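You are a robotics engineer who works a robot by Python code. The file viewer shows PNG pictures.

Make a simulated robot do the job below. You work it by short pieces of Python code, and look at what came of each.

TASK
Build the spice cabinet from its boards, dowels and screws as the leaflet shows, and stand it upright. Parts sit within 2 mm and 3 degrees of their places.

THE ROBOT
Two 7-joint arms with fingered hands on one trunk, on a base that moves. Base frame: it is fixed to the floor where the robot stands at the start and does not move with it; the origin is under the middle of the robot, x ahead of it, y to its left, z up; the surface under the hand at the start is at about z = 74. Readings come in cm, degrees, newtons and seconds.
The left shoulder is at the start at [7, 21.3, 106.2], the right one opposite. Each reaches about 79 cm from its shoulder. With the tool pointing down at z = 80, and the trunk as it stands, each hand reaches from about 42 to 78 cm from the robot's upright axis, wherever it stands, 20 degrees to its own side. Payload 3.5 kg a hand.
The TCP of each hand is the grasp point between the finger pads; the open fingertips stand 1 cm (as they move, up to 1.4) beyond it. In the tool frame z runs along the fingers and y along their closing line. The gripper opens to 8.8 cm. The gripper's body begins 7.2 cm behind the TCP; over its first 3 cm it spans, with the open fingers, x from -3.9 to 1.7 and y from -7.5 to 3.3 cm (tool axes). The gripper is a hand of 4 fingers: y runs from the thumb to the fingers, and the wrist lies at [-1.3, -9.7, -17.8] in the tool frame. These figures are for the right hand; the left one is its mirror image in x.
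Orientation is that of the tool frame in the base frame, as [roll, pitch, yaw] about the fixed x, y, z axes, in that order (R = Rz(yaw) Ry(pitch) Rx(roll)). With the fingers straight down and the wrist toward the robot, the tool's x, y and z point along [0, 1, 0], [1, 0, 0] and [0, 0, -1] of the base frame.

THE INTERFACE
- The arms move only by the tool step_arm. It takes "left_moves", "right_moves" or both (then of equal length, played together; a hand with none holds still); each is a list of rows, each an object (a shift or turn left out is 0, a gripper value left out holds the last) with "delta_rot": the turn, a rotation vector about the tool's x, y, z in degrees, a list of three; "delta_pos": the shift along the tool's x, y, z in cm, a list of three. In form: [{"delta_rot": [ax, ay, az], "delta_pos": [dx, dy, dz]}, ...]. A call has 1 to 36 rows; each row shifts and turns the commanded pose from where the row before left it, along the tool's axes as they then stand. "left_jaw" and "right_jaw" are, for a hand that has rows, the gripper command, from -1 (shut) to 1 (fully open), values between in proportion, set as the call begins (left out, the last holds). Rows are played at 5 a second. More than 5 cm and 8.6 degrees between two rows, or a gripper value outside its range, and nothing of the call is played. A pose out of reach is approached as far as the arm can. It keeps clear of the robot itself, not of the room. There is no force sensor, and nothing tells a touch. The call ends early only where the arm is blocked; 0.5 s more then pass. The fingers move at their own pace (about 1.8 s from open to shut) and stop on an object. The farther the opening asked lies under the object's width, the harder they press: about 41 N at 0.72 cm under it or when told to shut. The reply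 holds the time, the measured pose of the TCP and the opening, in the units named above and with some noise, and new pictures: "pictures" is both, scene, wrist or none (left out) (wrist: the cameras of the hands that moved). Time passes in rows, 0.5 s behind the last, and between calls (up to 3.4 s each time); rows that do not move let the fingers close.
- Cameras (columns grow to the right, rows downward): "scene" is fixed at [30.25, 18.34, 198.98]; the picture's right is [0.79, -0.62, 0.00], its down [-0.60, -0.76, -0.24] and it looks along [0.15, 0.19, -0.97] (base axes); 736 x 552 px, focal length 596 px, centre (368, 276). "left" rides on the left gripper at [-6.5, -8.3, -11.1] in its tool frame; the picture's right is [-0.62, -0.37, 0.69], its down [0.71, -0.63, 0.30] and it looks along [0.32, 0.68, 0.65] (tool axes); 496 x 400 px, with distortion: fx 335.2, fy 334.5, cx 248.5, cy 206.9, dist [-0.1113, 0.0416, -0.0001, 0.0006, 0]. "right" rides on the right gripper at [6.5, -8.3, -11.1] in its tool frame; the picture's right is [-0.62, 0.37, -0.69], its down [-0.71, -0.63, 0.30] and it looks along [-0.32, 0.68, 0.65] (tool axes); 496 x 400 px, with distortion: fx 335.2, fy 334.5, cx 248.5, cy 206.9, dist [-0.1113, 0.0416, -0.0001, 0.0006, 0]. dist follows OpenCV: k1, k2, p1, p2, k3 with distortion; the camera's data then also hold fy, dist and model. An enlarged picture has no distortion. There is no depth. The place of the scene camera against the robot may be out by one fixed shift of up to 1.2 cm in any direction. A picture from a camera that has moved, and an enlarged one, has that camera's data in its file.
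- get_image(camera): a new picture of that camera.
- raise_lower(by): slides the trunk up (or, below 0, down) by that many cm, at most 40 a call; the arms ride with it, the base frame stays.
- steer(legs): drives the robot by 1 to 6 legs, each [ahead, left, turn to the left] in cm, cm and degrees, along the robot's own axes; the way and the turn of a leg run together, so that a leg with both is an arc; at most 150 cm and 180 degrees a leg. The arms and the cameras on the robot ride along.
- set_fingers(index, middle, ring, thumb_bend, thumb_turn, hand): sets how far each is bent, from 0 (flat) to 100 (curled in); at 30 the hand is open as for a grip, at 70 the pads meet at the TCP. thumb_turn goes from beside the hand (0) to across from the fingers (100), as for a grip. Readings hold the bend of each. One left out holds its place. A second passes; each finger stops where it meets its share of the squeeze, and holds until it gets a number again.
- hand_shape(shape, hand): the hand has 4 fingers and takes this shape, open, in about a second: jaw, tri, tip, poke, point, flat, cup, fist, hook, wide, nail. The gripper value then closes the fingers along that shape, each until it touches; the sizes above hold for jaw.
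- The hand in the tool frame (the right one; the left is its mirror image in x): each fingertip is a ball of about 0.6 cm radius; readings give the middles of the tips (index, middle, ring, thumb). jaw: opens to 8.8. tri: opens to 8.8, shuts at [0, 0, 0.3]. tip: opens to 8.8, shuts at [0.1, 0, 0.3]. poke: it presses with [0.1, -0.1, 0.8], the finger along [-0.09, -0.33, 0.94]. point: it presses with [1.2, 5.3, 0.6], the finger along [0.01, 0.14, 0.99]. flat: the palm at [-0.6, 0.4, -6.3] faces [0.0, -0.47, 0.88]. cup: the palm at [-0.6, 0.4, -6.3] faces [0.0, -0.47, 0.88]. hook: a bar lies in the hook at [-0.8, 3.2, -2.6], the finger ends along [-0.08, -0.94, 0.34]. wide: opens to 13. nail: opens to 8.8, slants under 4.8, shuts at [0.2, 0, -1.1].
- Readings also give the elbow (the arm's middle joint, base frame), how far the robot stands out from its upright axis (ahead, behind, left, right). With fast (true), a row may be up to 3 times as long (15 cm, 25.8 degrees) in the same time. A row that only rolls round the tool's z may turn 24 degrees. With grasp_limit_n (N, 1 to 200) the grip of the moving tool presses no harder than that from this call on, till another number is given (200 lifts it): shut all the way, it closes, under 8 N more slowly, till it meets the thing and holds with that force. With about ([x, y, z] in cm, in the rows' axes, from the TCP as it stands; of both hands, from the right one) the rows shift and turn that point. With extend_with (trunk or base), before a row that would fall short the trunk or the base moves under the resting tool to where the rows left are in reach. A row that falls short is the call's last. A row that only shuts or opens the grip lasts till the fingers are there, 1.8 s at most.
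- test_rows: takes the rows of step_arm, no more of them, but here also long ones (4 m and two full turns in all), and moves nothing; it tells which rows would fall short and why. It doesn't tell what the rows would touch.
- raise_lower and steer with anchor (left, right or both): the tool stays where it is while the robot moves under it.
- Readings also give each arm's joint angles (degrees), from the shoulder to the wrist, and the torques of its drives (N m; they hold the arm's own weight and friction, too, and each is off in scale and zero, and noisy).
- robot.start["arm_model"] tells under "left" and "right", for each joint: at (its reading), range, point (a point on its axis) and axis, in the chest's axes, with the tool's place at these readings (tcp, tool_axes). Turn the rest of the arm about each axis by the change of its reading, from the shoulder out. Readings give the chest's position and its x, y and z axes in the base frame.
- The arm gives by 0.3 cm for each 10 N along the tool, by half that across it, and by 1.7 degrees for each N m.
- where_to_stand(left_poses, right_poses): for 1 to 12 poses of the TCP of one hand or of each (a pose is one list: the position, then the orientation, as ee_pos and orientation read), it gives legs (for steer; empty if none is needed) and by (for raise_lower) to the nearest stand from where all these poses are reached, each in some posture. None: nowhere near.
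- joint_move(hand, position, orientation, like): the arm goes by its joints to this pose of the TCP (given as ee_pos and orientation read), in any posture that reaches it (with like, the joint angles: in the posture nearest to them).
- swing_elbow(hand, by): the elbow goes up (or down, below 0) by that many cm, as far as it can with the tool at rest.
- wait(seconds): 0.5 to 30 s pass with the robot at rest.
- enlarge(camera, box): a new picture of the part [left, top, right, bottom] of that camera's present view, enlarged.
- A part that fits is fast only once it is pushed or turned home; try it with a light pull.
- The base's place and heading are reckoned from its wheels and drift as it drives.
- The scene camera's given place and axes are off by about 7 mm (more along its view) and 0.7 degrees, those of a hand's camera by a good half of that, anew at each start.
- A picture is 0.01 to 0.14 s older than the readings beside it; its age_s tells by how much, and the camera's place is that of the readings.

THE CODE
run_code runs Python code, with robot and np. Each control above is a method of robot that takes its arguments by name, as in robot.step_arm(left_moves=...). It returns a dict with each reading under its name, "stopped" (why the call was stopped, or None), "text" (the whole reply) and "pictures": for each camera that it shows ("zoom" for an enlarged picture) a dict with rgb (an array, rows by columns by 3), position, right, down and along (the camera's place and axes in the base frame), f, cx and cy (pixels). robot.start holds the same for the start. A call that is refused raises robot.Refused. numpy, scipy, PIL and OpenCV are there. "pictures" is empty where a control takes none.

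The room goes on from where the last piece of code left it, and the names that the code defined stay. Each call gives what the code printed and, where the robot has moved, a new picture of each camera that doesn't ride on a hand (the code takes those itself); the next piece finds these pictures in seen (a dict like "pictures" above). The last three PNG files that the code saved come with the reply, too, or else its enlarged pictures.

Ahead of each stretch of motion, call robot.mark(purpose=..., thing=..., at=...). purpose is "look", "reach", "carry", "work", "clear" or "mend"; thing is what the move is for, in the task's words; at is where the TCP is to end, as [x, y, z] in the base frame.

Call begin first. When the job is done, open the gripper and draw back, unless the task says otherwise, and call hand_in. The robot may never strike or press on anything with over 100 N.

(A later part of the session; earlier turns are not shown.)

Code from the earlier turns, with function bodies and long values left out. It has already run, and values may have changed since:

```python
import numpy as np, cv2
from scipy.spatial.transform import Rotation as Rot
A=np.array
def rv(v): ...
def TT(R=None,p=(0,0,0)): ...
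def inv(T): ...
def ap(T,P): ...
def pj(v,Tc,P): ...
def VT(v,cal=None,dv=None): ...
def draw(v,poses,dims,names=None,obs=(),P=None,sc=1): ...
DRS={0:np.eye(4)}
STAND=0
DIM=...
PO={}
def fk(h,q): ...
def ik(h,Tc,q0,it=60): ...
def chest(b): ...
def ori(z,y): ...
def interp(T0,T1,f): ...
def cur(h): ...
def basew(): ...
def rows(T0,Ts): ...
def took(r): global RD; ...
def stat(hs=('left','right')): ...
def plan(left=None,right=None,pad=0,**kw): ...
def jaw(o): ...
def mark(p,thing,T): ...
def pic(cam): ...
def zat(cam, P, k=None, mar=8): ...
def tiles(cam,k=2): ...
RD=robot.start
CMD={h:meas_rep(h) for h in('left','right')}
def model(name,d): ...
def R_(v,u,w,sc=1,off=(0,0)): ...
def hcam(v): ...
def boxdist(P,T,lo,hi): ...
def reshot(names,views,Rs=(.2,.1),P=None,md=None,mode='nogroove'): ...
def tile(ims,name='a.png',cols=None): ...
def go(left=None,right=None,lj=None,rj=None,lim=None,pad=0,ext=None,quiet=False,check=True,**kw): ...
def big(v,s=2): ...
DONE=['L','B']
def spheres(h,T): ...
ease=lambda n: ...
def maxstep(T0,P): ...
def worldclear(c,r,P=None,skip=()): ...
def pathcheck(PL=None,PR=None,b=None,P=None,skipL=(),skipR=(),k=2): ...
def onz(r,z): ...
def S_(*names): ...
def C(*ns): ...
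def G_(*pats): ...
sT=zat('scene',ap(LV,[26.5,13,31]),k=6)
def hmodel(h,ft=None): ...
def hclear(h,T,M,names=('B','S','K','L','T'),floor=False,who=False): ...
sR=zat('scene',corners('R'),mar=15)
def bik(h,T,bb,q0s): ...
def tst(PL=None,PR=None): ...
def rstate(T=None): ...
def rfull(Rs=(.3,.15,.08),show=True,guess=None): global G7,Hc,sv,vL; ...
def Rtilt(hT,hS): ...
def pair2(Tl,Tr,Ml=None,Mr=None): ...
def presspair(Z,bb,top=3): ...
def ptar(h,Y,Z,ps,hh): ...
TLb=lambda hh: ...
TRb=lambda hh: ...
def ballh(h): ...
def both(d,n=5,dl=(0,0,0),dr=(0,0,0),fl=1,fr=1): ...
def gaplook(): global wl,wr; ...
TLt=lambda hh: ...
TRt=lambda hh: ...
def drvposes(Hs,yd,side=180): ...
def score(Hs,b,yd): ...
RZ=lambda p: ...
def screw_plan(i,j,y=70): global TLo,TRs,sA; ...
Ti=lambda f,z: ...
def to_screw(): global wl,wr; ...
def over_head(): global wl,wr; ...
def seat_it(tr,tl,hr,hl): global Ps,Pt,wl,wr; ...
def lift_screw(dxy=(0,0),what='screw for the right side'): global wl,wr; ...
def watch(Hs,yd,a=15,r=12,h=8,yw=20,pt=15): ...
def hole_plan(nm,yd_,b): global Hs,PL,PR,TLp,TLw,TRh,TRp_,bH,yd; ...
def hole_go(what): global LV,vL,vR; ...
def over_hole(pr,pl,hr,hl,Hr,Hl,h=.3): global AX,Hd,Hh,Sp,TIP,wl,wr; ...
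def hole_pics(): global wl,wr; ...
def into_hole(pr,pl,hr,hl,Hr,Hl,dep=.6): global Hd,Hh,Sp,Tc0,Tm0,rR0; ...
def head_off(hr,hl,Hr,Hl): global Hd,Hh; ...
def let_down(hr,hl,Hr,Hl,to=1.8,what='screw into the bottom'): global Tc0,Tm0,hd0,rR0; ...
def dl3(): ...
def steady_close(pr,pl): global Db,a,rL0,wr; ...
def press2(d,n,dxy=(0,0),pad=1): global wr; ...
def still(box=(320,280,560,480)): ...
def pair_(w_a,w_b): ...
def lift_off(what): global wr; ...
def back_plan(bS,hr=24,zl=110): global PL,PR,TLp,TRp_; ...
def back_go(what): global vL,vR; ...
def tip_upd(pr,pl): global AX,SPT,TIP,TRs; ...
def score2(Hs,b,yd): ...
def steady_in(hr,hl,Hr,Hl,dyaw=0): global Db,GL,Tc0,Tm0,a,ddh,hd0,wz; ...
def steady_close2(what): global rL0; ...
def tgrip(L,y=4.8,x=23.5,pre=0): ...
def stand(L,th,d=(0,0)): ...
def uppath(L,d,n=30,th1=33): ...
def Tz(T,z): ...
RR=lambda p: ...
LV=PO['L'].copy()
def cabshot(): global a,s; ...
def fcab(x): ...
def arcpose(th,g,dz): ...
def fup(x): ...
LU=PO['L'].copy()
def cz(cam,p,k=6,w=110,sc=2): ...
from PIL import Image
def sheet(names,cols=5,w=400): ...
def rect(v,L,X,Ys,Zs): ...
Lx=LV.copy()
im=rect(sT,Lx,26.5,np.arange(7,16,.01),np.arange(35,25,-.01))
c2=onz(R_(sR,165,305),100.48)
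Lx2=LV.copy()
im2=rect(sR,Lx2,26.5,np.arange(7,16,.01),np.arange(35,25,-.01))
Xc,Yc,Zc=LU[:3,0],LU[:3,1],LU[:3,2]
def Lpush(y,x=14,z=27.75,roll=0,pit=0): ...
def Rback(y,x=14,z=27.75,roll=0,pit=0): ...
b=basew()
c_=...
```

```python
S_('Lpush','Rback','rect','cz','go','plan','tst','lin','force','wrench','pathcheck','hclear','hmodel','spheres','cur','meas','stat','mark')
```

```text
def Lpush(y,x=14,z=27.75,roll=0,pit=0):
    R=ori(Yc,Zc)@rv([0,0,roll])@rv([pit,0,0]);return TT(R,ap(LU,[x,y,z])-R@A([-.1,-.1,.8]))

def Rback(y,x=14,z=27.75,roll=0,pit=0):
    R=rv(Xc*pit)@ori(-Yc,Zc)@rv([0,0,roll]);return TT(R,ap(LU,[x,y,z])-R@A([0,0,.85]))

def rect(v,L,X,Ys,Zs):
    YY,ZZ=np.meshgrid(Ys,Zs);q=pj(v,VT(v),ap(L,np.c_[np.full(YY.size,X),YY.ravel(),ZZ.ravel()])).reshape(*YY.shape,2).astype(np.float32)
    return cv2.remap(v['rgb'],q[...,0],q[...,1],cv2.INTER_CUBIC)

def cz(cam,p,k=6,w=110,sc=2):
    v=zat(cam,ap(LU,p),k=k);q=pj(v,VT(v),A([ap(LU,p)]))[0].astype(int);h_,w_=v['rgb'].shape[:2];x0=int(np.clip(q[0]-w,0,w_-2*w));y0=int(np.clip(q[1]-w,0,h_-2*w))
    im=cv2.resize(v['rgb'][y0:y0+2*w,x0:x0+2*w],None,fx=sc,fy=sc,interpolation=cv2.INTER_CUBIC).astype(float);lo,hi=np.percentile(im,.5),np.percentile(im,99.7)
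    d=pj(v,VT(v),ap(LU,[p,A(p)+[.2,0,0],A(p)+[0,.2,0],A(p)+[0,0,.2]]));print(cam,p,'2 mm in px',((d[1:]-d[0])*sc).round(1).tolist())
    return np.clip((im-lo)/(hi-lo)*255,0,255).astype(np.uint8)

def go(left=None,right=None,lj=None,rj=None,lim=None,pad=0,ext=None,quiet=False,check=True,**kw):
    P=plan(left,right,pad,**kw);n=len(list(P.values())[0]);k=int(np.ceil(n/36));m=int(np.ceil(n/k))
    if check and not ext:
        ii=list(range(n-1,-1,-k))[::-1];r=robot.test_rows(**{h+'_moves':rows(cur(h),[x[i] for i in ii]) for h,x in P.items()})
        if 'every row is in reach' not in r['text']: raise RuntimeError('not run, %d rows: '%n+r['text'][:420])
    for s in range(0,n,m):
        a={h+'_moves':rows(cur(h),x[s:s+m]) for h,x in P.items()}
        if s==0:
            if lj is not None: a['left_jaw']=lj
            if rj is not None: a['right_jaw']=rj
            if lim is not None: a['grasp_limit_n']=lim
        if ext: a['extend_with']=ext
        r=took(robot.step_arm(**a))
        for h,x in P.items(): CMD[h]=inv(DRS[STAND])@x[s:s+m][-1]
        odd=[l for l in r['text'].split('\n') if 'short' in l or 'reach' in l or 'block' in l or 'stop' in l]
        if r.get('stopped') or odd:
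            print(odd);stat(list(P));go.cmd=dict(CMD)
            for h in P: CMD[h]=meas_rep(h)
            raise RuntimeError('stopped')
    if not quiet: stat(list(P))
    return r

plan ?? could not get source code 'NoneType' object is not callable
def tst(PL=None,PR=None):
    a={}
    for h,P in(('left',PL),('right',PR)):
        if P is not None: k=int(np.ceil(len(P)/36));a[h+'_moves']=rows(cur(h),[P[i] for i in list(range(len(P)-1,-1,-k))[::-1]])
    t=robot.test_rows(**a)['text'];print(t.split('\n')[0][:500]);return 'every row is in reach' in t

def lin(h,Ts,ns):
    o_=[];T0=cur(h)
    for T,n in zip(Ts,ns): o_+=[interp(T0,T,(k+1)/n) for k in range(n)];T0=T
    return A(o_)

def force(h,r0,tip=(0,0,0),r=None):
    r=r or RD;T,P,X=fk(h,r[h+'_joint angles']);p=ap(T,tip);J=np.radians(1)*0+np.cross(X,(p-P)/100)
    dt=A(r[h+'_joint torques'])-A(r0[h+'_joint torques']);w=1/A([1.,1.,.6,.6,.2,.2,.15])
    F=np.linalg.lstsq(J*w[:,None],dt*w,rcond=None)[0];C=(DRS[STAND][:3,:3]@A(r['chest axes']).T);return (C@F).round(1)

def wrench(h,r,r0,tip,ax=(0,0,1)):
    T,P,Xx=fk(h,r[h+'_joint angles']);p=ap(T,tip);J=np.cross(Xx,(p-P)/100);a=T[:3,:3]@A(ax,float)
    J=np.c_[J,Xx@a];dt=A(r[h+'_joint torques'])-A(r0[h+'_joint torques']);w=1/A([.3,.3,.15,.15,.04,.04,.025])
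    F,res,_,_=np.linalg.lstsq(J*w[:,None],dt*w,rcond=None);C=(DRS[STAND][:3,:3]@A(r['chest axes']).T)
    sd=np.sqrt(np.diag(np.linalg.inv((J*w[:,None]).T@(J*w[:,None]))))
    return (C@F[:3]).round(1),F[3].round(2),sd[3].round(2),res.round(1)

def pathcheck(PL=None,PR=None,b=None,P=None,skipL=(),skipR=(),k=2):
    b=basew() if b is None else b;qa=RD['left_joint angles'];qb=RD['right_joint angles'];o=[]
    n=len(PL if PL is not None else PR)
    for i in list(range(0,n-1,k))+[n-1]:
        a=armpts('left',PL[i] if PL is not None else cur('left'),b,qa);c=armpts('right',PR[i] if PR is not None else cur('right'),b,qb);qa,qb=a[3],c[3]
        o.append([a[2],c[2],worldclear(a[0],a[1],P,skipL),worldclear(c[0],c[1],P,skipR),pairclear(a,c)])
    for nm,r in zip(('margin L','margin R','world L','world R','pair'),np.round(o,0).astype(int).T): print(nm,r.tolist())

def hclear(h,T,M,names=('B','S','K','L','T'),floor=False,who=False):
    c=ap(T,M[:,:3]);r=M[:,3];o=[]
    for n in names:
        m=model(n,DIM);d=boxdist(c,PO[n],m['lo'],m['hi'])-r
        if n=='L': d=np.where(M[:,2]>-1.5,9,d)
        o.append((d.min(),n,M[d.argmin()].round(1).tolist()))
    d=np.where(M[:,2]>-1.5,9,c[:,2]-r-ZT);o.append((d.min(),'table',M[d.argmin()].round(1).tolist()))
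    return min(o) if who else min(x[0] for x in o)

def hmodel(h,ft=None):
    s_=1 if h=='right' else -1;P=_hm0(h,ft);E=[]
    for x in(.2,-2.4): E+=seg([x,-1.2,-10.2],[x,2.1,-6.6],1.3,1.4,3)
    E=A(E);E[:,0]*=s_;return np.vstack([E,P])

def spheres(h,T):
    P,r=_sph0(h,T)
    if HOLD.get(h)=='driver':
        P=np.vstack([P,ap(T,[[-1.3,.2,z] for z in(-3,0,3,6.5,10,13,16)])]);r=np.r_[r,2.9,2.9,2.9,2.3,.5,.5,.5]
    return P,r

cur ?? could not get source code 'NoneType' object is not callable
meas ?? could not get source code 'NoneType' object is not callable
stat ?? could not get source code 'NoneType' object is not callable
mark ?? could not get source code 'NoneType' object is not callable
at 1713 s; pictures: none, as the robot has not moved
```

```python
stat(['left','right'])
print(cur('left').round(2));print(cur('right').round(2))
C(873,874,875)
v=pic('left');Image.fromarray(v['rgb']).save('a.png')
v2=pic('scene');Image.fromarray(v2['rgb']).save('b.png')
import inspect
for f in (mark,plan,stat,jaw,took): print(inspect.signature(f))
```

```text
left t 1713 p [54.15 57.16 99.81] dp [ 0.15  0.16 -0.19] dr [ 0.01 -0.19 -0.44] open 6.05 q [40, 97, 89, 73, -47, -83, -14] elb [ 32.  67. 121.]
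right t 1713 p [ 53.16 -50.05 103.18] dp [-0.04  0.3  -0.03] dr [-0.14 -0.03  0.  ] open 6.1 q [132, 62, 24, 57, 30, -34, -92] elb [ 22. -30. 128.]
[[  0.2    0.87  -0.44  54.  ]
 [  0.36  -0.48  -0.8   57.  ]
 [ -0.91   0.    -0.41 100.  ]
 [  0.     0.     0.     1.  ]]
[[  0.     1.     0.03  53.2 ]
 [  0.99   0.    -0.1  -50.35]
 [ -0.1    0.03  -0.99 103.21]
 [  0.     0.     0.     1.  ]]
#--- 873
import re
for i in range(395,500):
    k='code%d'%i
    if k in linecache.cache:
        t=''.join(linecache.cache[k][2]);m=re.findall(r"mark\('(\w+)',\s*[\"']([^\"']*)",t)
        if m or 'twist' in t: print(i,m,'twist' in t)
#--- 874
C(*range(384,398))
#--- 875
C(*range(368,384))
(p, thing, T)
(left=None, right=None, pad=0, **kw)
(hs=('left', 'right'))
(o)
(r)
at 1713 s; pictures: a.png, b.png
```

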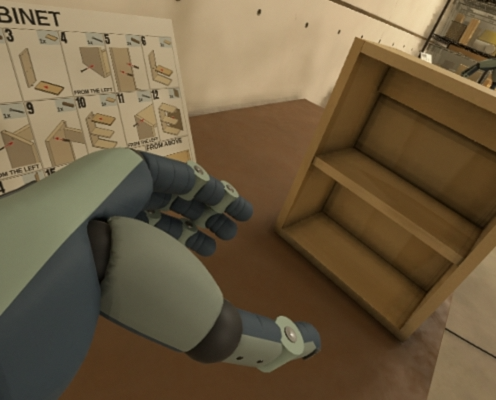

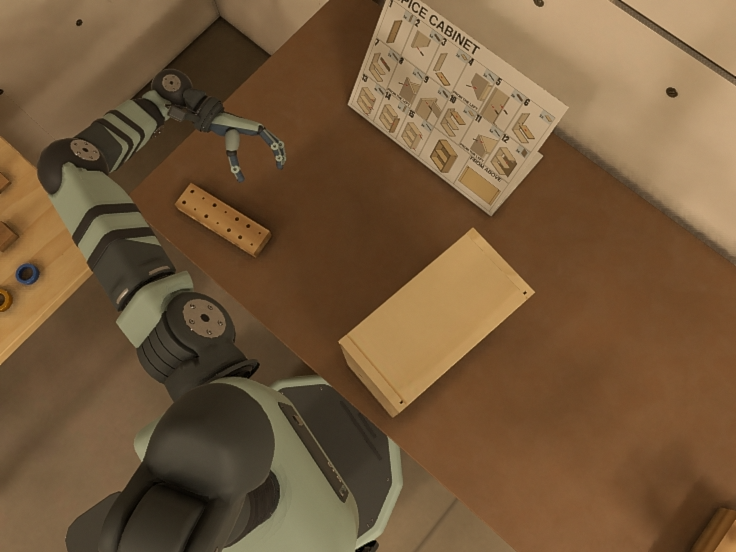

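```python
def avgz(cam,p,k=6,n=6,**kw):
    ims=[zat(cam,p,k=k,**kw) for _ in range(n)];v=dict(ims[0])
    ref=cv2.cvtColor(v['rgb'],cv2.COLOR_RGB2GRAY).astype(np.float32);acc=np.zeros(v['rgb'].shape)
    for w in ims:
        d,_=cv2.phaseCorrelate(ref,cv2.cvtColor(w['rgb'],cv2.COLOR_RGB2GRAY).astype(np.float32));acc+=cv2.warpAffine(w['rgb'].astype(np.float32),A([[1,0,-d[0]],[0,1,-d[1]]],np.float32),ref.shape[::-1],borderMode=cv2.BORDER_REPLICATE)
    v['rgb']=(acc/len(ims)).astype(np.float32);return v
def stretch(im,a=.5,b=99):
    lo,hi=np.percentile(im,a),np.percentile(im,b);return np.clip((im-lo)/(hi-lo)*255,0,255).astype(np.uint8)
v0=avgz('left',ap(LU,[1.5,11.3,29.5]))
print(v0['rgb'].shape, ap(inv(LU),v0['position']) if 'position' in v0 else None, ap(inv(LU),VT(v0)[:3,3]))
a=stretch(v0['rgb']);b=stretch(rect(v0,LU,1.5,np.arange(9,14.5,.01),np.arange(32.5,24,-.01)),.5,90)
Image.fromarray(cv2.resize(a,None,fx=2,fy=2,interpolation=cv2.INTER_CUBIC)).save('a.png');Image.fromarray(b).save('b.png')
S_('zat','VT','pj','reshot','tiles','hcam','rel_to','hfit','_hm0','armpts','worldclear','bik','reach')
print(model('Ra',DIM)['lo'],model('Ra',DIM)['hi'],(inv(LU)@PO['Ra']).round(2))
```

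```text
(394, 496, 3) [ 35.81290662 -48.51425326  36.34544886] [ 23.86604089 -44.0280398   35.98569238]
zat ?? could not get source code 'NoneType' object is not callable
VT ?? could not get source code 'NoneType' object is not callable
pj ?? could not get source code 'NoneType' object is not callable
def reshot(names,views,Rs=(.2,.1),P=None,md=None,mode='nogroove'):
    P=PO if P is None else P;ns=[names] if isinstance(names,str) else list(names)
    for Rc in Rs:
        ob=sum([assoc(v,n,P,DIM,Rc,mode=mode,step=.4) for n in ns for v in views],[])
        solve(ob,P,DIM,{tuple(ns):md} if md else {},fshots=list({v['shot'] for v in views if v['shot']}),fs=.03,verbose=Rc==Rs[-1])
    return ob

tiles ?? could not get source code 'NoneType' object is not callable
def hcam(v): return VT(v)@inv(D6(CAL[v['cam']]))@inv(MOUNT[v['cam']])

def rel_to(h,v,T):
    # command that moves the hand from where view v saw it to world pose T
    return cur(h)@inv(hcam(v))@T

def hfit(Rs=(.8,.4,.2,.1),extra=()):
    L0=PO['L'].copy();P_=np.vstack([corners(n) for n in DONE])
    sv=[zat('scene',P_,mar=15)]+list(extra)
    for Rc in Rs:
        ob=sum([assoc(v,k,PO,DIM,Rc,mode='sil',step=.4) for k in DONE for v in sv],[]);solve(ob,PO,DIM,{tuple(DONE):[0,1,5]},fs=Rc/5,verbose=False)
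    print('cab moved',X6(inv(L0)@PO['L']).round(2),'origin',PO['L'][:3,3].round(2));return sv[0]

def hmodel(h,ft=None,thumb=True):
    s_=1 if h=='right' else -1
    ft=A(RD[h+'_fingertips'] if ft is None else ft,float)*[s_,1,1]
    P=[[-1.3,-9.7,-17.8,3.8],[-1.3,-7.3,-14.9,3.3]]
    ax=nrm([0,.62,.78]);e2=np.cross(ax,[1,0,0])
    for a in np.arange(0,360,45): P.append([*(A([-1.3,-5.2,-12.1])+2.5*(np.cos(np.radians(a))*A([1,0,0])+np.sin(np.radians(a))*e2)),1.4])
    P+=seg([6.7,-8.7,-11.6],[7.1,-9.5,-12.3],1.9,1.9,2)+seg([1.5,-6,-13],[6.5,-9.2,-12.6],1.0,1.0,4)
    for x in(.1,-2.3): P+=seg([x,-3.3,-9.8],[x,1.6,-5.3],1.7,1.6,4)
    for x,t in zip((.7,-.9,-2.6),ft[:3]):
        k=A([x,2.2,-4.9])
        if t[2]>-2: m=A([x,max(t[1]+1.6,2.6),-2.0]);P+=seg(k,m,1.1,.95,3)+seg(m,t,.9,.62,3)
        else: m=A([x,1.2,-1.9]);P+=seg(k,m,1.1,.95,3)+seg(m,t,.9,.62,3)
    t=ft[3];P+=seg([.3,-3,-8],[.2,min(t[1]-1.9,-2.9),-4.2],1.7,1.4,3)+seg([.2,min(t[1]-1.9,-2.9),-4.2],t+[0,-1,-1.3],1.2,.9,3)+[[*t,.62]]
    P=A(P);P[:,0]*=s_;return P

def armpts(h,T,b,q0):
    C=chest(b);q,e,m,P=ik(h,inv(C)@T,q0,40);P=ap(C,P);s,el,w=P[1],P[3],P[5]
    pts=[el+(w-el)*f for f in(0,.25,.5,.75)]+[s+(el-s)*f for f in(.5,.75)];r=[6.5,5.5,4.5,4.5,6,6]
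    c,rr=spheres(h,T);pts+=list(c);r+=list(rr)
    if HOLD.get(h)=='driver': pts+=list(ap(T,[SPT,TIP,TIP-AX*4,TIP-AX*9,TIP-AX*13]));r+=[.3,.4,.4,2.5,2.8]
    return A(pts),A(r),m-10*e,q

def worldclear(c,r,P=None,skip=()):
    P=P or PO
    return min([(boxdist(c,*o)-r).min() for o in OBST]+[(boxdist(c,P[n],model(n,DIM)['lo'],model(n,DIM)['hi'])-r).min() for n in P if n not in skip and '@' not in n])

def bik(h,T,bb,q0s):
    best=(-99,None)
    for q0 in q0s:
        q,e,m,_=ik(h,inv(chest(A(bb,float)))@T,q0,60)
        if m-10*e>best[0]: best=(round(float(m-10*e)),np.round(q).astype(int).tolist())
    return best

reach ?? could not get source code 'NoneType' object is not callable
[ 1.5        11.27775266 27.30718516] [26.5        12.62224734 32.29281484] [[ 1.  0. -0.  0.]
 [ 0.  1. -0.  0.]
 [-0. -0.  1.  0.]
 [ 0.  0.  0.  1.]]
at 1713 s; pictures: a.png, b.png
```

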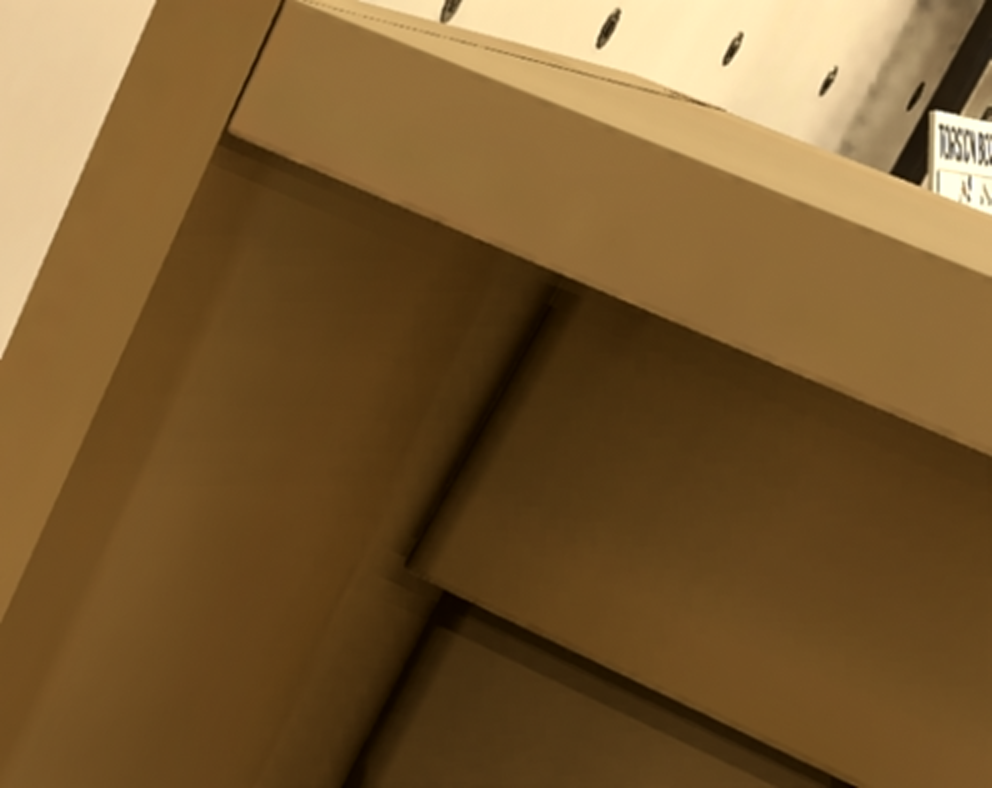

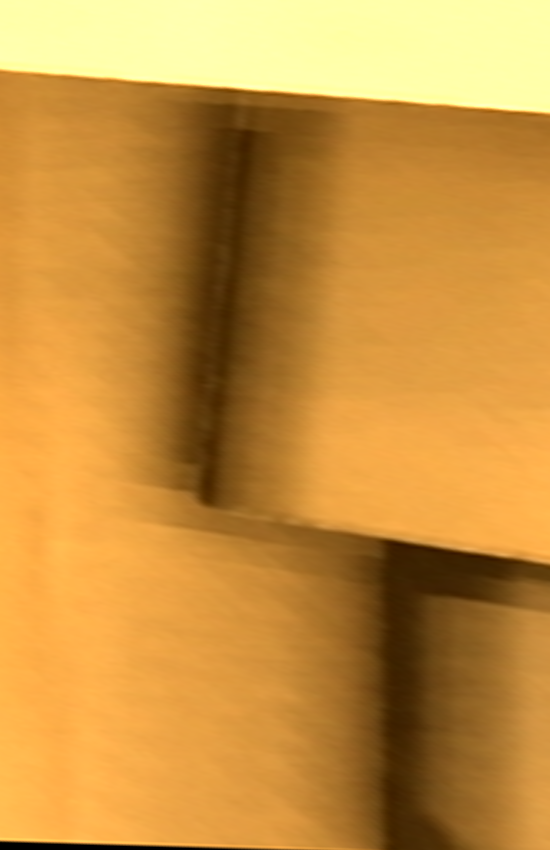

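```python
print({k:v for k,v in RD.items() if 'tip' in k or 'bend' in k})
Ta=Lpush(-5,roll=-8);Tb=Lpush(9.2,roll=-8)
Tr=Rback(15.4,pit=12)
print(Ta.round(2),Tr.round(2))
T0=cur('right');T1=interp(T0,Tr,.5);T1[2,3]+=3
Pp=plan(left=[Ta,Tb],right=[T1,Tr]);PL,PR=Pp['left'],Pp['right'];print(len(PL),len(PR))
pathcheck(PL,PR,k=2);tst(PL,PR)
print(A([ap(inv(LU),T[:3,3]) for T in PL[::2]]).round(1).tolist());print(A([T[:3,3] for T in PR[::2]]).round(1).tolist())
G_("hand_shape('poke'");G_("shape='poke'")
```

```text
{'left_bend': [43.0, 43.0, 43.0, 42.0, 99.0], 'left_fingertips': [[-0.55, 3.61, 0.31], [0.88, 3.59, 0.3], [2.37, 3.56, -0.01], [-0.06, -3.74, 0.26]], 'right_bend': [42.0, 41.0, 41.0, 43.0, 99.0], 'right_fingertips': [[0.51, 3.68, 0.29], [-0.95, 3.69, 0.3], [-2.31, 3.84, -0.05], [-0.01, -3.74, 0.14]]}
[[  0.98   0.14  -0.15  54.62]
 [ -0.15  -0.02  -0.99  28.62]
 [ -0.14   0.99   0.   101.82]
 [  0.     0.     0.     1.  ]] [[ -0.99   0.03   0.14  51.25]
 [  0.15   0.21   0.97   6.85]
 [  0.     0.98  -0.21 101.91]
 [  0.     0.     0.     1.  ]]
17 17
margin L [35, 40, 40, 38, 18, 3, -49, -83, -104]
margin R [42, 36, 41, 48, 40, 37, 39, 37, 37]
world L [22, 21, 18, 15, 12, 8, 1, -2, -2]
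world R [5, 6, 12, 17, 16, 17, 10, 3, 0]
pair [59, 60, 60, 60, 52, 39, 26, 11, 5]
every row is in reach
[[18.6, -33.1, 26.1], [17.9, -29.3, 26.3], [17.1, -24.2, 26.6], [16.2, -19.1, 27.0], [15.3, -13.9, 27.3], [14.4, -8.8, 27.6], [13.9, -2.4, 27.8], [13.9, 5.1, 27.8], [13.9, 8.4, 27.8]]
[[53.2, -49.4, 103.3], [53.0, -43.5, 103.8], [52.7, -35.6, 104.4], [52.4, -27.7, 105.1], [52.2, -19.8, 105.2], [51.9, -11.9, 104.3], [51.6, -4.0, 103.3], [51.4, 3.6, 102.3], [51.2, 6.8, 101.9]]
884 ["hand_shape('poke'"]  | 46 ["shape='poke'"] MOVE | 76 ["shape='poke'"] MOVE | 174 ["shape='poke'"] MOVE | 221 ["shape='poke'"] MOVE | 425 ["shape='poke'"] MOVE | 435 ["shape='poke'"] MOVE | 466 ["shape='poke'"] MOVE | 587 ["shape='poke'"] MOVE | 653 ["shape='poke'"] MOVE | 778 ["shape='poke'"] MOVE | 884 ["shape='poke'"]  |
at 1713 s; pictures: scene
```

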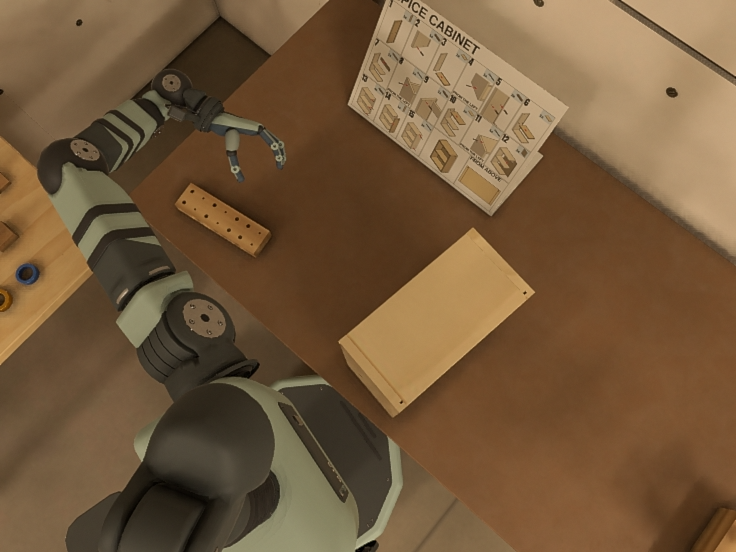

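```python
q=RD['left_joint angles']
for T in PL[::2]:
    q,e,m,P=ik('left',inv(chest(basew()))@T,q,40);print(np.round(q).astype(int).tolist(),round(e,2),round(m),bik('left',T,basew(),[[42,44,87,96,-52,-53,-103],[40,97,89,73,-47,-83,-14]]))
print([j['range'] for j in robot.start['arm_model']['left']['joints']] if 'joints' in robot.start['arm_model']['left'] else robot.start['arm_model']['left'].keys())
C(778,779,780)
```

```text
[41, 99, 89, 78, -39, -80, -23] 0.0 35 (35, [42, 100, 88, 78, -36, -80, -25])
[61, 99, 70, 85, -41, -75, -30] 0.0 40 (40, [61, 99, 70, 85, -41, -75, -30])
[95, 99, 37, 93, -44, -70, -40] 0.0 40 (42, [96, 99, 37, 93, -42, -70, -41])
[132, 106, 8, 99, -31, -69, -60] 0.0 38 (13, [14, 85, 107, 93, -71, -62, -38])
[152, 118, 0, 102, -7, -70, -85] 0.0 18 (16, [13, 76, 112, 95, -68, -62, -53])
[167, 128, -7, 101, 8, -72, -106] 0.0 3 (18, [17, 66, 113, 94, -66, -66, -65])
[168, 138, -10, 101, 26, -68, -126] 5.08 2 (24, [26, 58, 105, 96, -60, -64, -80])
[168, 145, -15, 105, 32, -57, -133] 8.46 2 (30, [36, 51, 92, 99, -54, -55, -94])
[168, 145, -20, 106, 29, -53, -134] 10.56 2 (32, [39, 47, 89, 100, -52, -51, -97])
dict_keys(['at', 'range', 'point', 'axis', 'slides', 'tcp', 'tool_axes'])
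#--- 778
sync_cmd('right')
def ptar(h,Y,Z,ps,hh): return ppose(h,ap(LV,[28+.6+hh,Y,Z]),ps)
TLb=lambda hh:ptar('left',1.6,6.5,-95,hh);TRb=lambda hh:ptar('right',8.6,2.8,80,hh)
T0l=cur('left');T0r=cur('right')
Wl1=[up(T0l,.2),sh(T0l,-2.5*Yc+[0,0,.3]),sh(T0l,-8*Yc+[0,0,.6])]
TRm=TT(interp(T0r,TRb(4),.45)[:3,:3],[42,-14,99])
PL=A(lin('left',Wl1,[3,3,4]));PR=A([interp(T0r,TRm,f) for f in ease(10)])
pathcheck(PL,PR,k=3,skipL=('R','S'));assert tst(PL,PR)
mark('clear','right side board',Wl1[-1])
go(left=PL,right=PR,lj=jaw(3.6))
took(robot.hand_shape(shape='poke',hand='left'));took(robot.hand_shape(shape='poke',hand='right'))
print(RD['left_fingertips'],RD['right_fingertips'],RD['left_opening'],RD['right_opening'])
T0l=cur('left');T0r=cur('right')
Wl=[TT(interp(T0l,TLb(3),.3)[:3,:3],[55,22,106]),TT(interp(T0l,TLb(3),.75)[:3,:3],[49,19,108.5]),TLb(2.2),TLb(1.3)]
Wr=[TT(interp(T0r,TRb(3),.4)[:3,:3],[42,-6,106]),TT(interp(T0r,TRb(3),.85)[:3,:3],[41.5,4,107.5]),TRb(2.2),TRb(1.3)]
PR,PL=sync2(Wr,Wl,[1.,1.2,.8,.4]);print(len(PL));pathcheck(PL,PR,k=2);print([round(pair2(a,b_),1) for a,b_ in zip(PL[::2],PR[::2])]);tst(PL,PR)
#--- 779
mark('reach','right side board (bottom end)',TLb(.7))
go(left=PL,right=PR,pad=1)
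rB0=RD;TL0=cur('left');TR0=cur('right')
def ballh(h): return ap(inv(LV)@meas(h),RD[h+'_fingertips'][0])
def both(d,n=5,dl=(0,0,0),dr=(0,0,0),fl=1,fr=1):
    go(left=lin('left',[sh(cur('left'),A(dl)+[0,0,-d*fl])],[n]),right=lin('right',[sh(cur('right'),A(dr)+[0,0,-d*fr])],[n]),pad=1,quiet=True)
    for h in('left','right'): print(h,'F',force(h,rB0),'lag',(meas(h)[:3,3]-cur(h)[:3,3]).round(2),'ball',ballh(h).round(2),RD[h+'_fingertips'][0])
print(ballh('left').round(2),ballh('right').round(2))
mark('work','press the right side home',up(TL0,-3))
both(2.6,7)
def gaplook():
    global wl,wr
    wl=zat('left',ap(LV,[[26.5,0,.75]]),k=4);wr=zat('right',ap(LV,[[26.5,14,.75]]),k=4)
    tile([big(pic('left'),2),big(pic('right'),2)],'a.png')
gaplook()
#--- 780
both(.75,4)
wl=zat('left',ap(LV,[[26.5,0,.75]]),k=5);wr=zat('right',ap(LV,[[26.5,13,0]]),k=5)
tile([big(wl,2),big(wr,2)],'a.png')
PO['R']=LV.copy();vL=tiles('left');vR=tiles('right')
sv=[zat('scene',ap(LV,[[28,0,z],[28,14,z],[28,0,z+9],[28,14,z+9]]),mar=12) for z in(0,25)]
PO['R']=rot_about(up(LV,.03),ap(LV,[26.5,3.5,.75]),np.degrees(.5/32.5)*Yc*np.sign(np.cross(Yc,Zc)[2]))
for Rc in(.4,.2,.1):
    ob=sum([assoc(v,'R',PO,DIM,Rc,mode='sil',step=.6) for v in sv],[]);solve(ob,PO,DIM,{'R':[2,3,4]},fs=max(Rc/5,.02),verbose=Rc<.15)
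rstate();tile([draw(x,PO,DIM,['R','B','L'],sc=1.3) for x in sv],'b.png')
at 1713 s; pictures: none, as the robot has not moved
```

```python
Ta=Lpush(-4,roll=-8);Tr=Rback(16.2,pit=12)
T0=cur('right');T1=interp(T0,Tr,.5);T1[2,3]+=3
T0l=cur('left');T1l=TT(interp(T0l,Ta,.6)[:3,:3],interp(T0l,Ta,.45)[:3,3])
Pp=plan(left=[T1l,Ta],right=[T1,Tr]);PL,PR=Pp['left'],Pp['right'];print(len(PL),maxstep(cur('left'),PL),maxstep(cur('right'),PR))
print(robot.test_rows(left_moves=rows(cur('left'),PL))['text'][:600])
assert tst(PL,PR)
mark('mend','hanging rail (twisted on its screws)',Ta)
took(robot.hand_shape(shape='poke',hand='left'));took(robot.hand_shape(shape='poke',hand='right'))
print(RD['left_fingertips'],RD['right_fingertips'])
go(left=PL,right=PR,pad=1)
vL=tiles('left');vR=tiles('right')
tile([big(draw(pic('left'),PO,DIM,DONE)),big(draw(pic('right'),PO,DIM,DONE))],'a.png')
```

```text
17 (np.float64(3.554695037464387), np.float64(7.264045826881397)) (np.float64(3.925850522763271), np.float64(7.593099921029252))
left hand would fall short: row 13, 14 (row 13: joint 1 at its end (1 is at the shoulder); short by 2.1 cm and 4.0 degrees; another posture of the arm reaches the last pose; with extend_with the robot looks for a place from which the rows are in reach)
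left fingertips at the last pose, as now bent (base frame): [[49.1, 34.7, 105.3], [50.5, 34.7, 105.1], [51.9, 35.0, 104.9], [48.6, 34.7, 98.0]]
left hand would fall short: row 13, 14 (row 13: joint 1 at its end (1 is at the shoulder); short by 2.1 cm and 4.0 degrees; another posture of the arm reaches the last pose; with extend_with the robot looks for a place from which the rows are in reach)
Traceback (most recent call last):
  File "code886", line 6, in <module>
    assert tst(PL,PR)
           ~~~^^^^^^^
AssertionError
at 1713 s; pictures: scene
```

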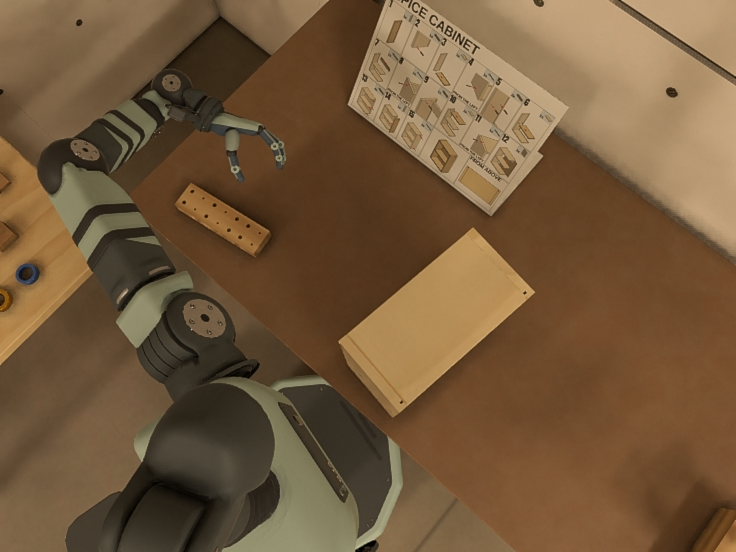

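```python
Ta=Lpush(-5,roll=-8)
qa=A(bik('left',Ta,basew(),[[42,44,87,96,-52,-53,-103]])[1],float);q0=A(RD['left_joint angles']);print(bik('left',Ta,basew(),[[42,44,87,96,-52,-53,-103]]))
for qs in ([35,55,95,96,-56,-60,-90],[45,55,85,96,-50,-60,-90],[55,58,75,96,-45,-60,-90]): print(bik('left',Ta,basew(),[qs]))
qa=A(bik('left',Ta,basew(),[[45,55,85,96,-50,-60,-90]])[1],float)
Cw=chest(basew())
for f in np.linspace(0,1,9):
    T,P,X=fk('left',q0+(qa-q0)*f);T=Cw@T;c,r=spheres('left',T);print(T[:3,3].round(1),ap(Cw,P)[3].round(0),round(worldclear(c,r),1))
q=qa
for y in (-5,0,5,9,11,14):
    q,e,m,P=ik('left',inv(Cw)@Lpush(y,roll=-8),q,40);print(y,np.round(q).astype(int).tolist(),round(e,2),round(m),ap(Cw,P)[3].round(0))
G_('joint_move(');S_('moveM','sync_cmd','meas_rep')
```

```text
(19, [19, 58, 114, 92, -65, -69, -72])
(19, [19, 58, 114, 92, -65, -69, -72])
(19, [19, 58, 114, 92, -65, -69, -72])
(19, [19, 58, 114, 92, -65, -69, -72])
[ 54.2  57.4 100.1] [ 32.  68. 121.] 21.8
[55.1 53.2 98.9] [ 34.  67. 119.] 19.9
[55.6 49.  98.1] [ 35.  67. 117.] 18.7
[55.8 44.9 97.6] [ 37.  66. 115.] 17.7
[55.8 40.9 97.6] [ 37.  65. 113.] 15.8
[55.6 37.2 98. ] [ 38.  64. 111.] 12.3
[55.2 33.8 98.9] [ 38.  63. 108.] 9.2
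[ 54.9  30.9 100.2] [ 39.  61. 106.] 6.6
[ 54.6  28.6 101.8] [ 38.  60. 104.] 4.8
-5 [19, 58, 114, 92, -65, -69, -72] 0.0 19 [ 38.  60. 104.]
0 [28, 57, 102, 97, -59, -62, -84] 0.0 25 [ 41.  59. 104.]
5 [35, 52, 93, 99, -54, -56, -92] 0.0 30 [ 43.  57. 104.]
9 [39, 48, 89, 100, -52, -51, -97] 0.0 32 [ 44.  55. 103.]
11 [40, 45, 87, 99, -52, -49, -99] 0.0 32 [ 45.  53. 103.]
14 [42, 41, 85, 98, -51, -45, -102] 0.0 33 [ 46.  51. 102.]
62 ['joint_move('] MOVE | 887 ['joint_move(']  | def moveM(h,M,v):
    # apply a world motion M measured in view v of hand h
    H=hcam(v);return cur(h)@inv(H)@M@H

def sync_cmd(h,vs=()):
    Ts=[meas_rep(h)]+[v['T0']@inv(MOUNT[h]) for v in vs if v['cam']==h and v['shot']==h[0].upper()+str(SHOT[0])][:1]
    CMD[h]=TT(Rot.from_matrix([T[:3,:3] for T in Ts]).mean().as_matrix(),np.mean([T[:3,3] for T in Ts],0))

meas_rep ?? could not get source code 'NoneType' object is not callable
at 1713 s; pictures: none, as the robot has not moved
```

```python
Ta=Lpush(-6,roll=-8);Tr=Rback(16.2,pit=12)
T0=cur('right');T1=interp(T0,Tr,.5);T1[2,3]+=3
PR=plan(right=[T1,Tr])['right'];assert tst(None,PR)
mark('mend','hanging rail (twisted on its screws)',Ta)
took(robot.hand_shape(shape='poke',hand='left'))
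Tb_=inv(DRS[STAND])@Ta
r=took(robot.joint_move(hand='left',position=Tb_[:3,3].round(3).tolist(),orientation=Rot.from_matrix(Tb_[:3,:3]).as_euler('xyz',degrees=True).round(3).tolist(),like=[19,58,114,92,-65,-69,-72]))
print(r['stopped']);CMD['left']=Tb_.copy();stat(['left'])
mark('mend','back panel (to back up the push on the rail)',Tr)
took(robot.hand_shape(shape='poke',hand='right'))
go(right=PR,pad=1)
print(RD['left_fingertips'],RD['right_fingertips'])
vL=tiles('left');vR=tiles('right')
tile([big(draw(pic('left'),PO,DIM,DONE)),big(draw(pic('right'),PO,DIM,DONE))],'a.png')
```

```text
every row is in reach
Traceback (most recent call last):
  File "code888", line 7, in <module>
    r=took(robot.joint_move(hand='left',position=Tb_[:3,3].round(3).tolist(),orientation=Rot.from_matrix(Tb_[:3,:3]).as_euler('xyz',degrees=True).round(3).tolist(),like=[19,58,114,92,-65,-69,-72]))
           ~~~~~~~~~~~~~~~~^^^^^^^^^^^^^^^^^^^^^^^^^^^^^^^^^^^^^^^^^^^^^^^^^^^^^^^^^^^^^^^^^^^^^^^^^^^^^^^^^^^^^^^^^^^^^^^^^^^^^^^^^^^^^^^^^^^^^^^^^^^^^^^^^^^^^^^^^^^^^^^^^^^^^^^^^^^^^^^^^^^^^^^^^
Refused: it found no way there; nothing moved
at 1715 s; pictures: scene
```

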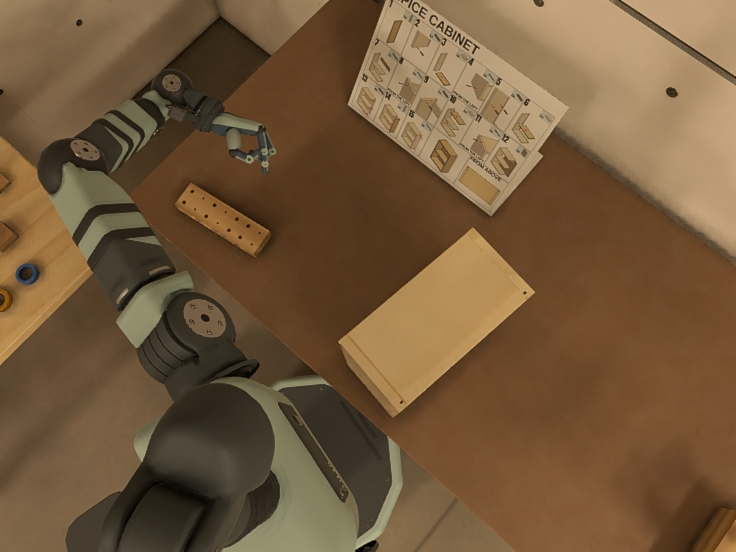

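```python
print(RD['left_fingertips'],RD['left_joint angles']);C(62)
Cw=chest(basew());q0=A(RD['left_joint angles']);qa=A([19,58,114,92,-65,-69,-72.])
Ta=Lpush(-5,roll=-8)
def jpath(n,Ta=Ta,qa=qa):
    F=[Cw@fk('left',q0+(qa-q0)*f)[0] for f in ease(n)];E0=inv(Cw@fk('left',q0)[0])@cur('left');E1=inv(F[-1])@Ta
    return A([T@interp(E0,E1,f) for T,f in zip(F,ease(n))])
for n in (16,22,30):
    P=jpath(n);P=np.vstack([P,[Lpush(y,roll=-8) for y in(-2,2,6,9,12,15)]]);print(n,maxstep(cur('left'),P));tst(P)
```

```text
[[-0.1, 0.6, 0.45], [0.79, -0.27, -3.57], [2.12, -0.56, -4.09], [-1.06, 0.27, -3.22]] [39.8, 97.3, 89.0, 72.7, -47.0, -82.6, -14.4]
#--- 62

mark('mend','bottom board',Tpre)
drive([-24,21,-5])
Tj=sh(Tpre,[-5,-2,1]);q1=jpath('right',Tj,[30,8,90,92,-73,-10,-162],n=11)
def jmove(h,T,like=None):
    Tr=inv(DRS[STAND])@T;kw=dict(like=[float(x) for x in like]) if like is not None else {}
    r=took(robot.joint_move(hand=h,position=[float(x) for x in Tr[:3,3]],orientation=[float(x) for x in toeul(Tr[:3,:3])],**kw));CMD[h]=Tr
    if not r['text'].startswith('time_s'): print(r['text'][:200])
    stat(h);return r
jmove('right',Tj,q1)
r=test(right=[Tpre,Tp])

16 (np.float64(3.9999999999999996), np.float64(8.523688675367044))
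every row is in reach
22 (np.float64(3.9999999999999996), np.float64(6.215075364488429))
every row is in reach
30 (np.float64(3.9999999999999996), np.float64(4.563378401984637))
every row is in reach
at 1715 s; pictures: scene
```

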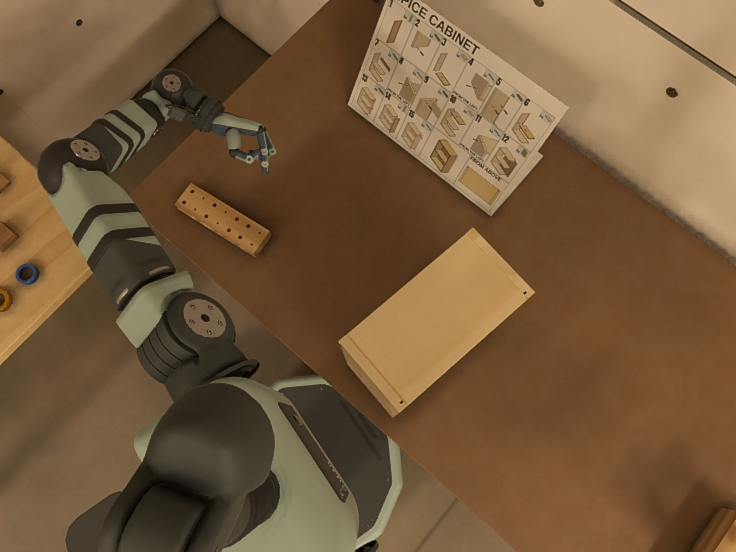

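```python
Ta=Lpush(-5,z=27.1,roll=-8);Tr=Rback(16.4,z=27.1,pit=12)
PL=jpath(22,Ta)
T0=cur('right');T1=interp(T0,Tr,.5);T1[2,3]+=3
def bez(T0,T1,T2,f):
    T=interp(T0,T2,f);c=2*T1[:3,3]-.5*(T0[:3,3]+T2[:3,3]);T[:3,3]=(1-f)**2*T0[:3,3]+2*f*(1-f)*c+f*f*T2[:3,3];return T
PR=A([bez(T0,T1,Tr,f) for f in ease(22)]);print(maxstep(cur('left'),PL),maxstep(cur('right'),PR));assert tst(PL,PR)
mark('mend','hanging rail (twisted on its screws)',Ta)
took(robot.hand_shape(shape='poke',hand='right'))
go(left=PL,right=PR,pad=1)
print(RD['left_fingertips'],RD['right_fingertips'])
vL=tiles('left');vR=tiles('right')
tile([big(draw(pic('left'),PO,DIM,DONE)),big(draw(pic('right'),PO,DIM,DONE))],'a.png')
```

```text
(np.float64(2.2151658768748654), np.float64(6.215075364488429)) (np.float64(4.0075187537686014), np.float64(7.833200728064184))
every row is in reach
left t 1722 p [ 54.7   28.88 101.09] dp [ 0.08  0.26 -0.08] dr [ 0.14 -0.43 -0.2 ] open 0.0 q [20, 57, 113, 89, -68, -70, -69] elb [ 38.  59. 104.]
right t 1722 p [ 51.01   6.01 101.08] dp [-0.09  0.15 -0.18] dr [-0.43 -0.14  0.02] open 0.02 q [69, 42, 54, 90, -71, -51, -84] elb [ 32. -25. 110.]
[[-0.2, 0.02, 0.31], [0.84, -0.32, -3.93], [2.07, -0.61, -4.59], [-0.51, -0.35, -3.46]] [[0.36, -0.99, -0.15], [-0.68, -0.27, -3.98], [-2.14, -0.64, -4.63], [1.24, 0.6, -3.31]]
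at 1722 s; pictures: scene, a.png
```

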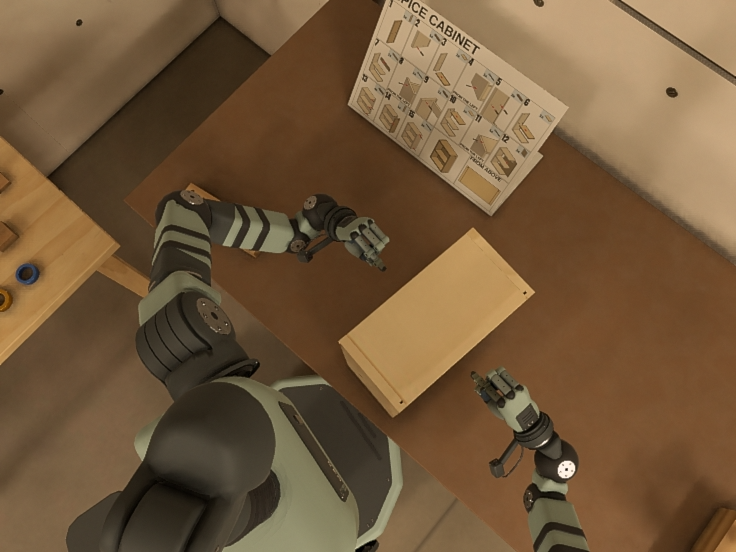

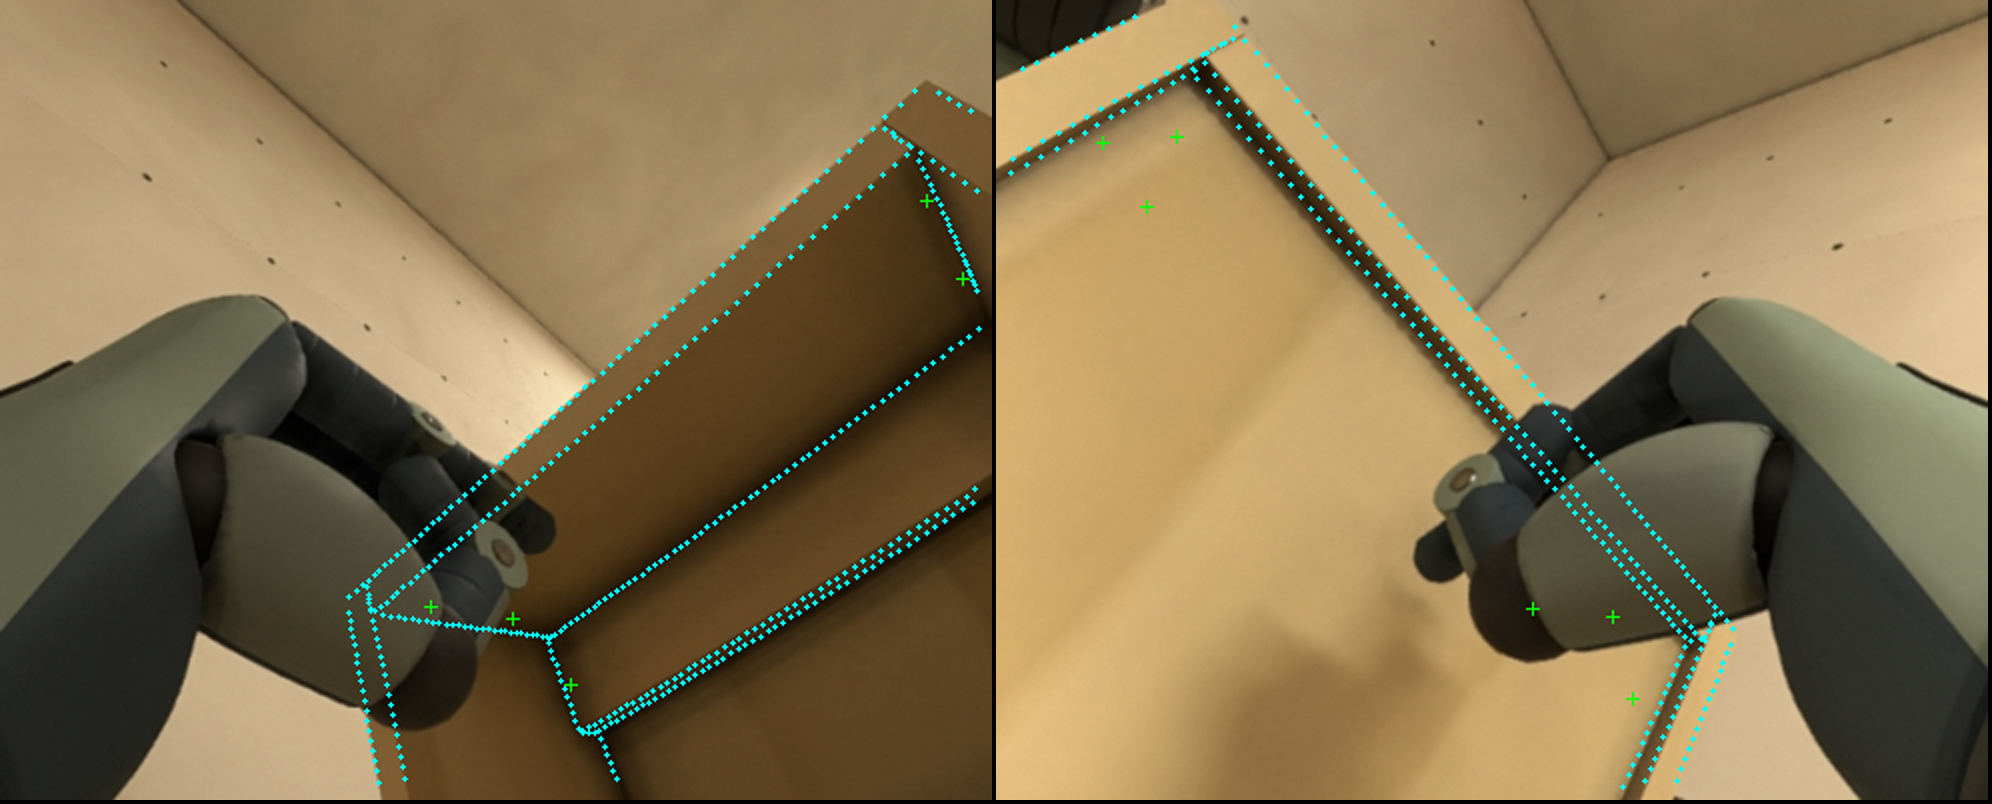

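```python
reshot(['T','L','R'],vL,Rs=(.4,.2,.1),mode='sil');reshot(['T','L','R'],vR,Rs=(.4,.2,.1),mode='sil')
HL=hcam(vL[0]);HR=hcam(vR[0])
print('L ball',ap(inv(LU)@HL,RD['left_fingertips'][0]).round(2),'cmd',ap(inv(LU)@cur('left'),RD['left_fingertips'][0]).round(2),'cam',ap(inv(LU),VT(vL[0])[:3,3]).round(1))
print('R ball',ap(inv(LU)@HR,RD['right_fingertips'][0]).round(2),'cmd',ap(inv(LU)@cur('right'),RD['right_fingertips'][0]).round(2))
v1=avgz('left',ap(LU,[1.5,11.3,29.5]),k=5,n=4)
Ys=np.arange(9,14.5,.01);Zs=np.arange(33.5,24,-.01)
b=stretch(rect(v1,LU,1.5,Ys,Zs),.5,97)
a=stretch(cv2.resize(v1['rgb'],None,fx=2,fy=2,interpolation=cv2.INTER_CUBIC))
Image.fromarray(a).save('a.png');Image.fromarray(b).save('b.png')
M=hmodel('left');
for y in(0,4,8,10,11,13): print(y,hclear('left',Lpush(y,z=27.7,roll=-8),M,names=('S','T','L','R'),who=True))
```

```text
edges 146 med 0.012 p90 0.024 | pts 0 med 0.000 max 0.000
edges 183 med 0.010 p90 0.043 | pts 0 med 0.000 max 0.000
L ball [14.14 -5.63 27.01] cmd [14.08 -5.49 27.23] cam [ 21.4 -17.   19.6]
R ball [14.4  17.44 26.13] cmd [14.36 17.58 26.34]
0 (np.float64(2.51596579462901), 'T', [-0.7, 2.6, -2.0, 1.0])
4 (np.float64(1.092772353821718), 'T', [-0.7, 2.6, -2.0, 1.0])
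8 (np.float64(1.092772353821718), 'T', [-0.7, 2.6, -2.0, 1.0])
10 (np.float64(1.092772353821718), 'T', [-0.7, 2.6, -2.0, 1.0])
11 (np.float64(1.092772353821718), 'T', [-0.7, 2.6, -2.0, 1.0])
13 (np.float64(1.0218298786241506), 'S', [-7.1, -9.5, -12.3, 1.9])
at 1722 s; pictures: a.png, b.png
```

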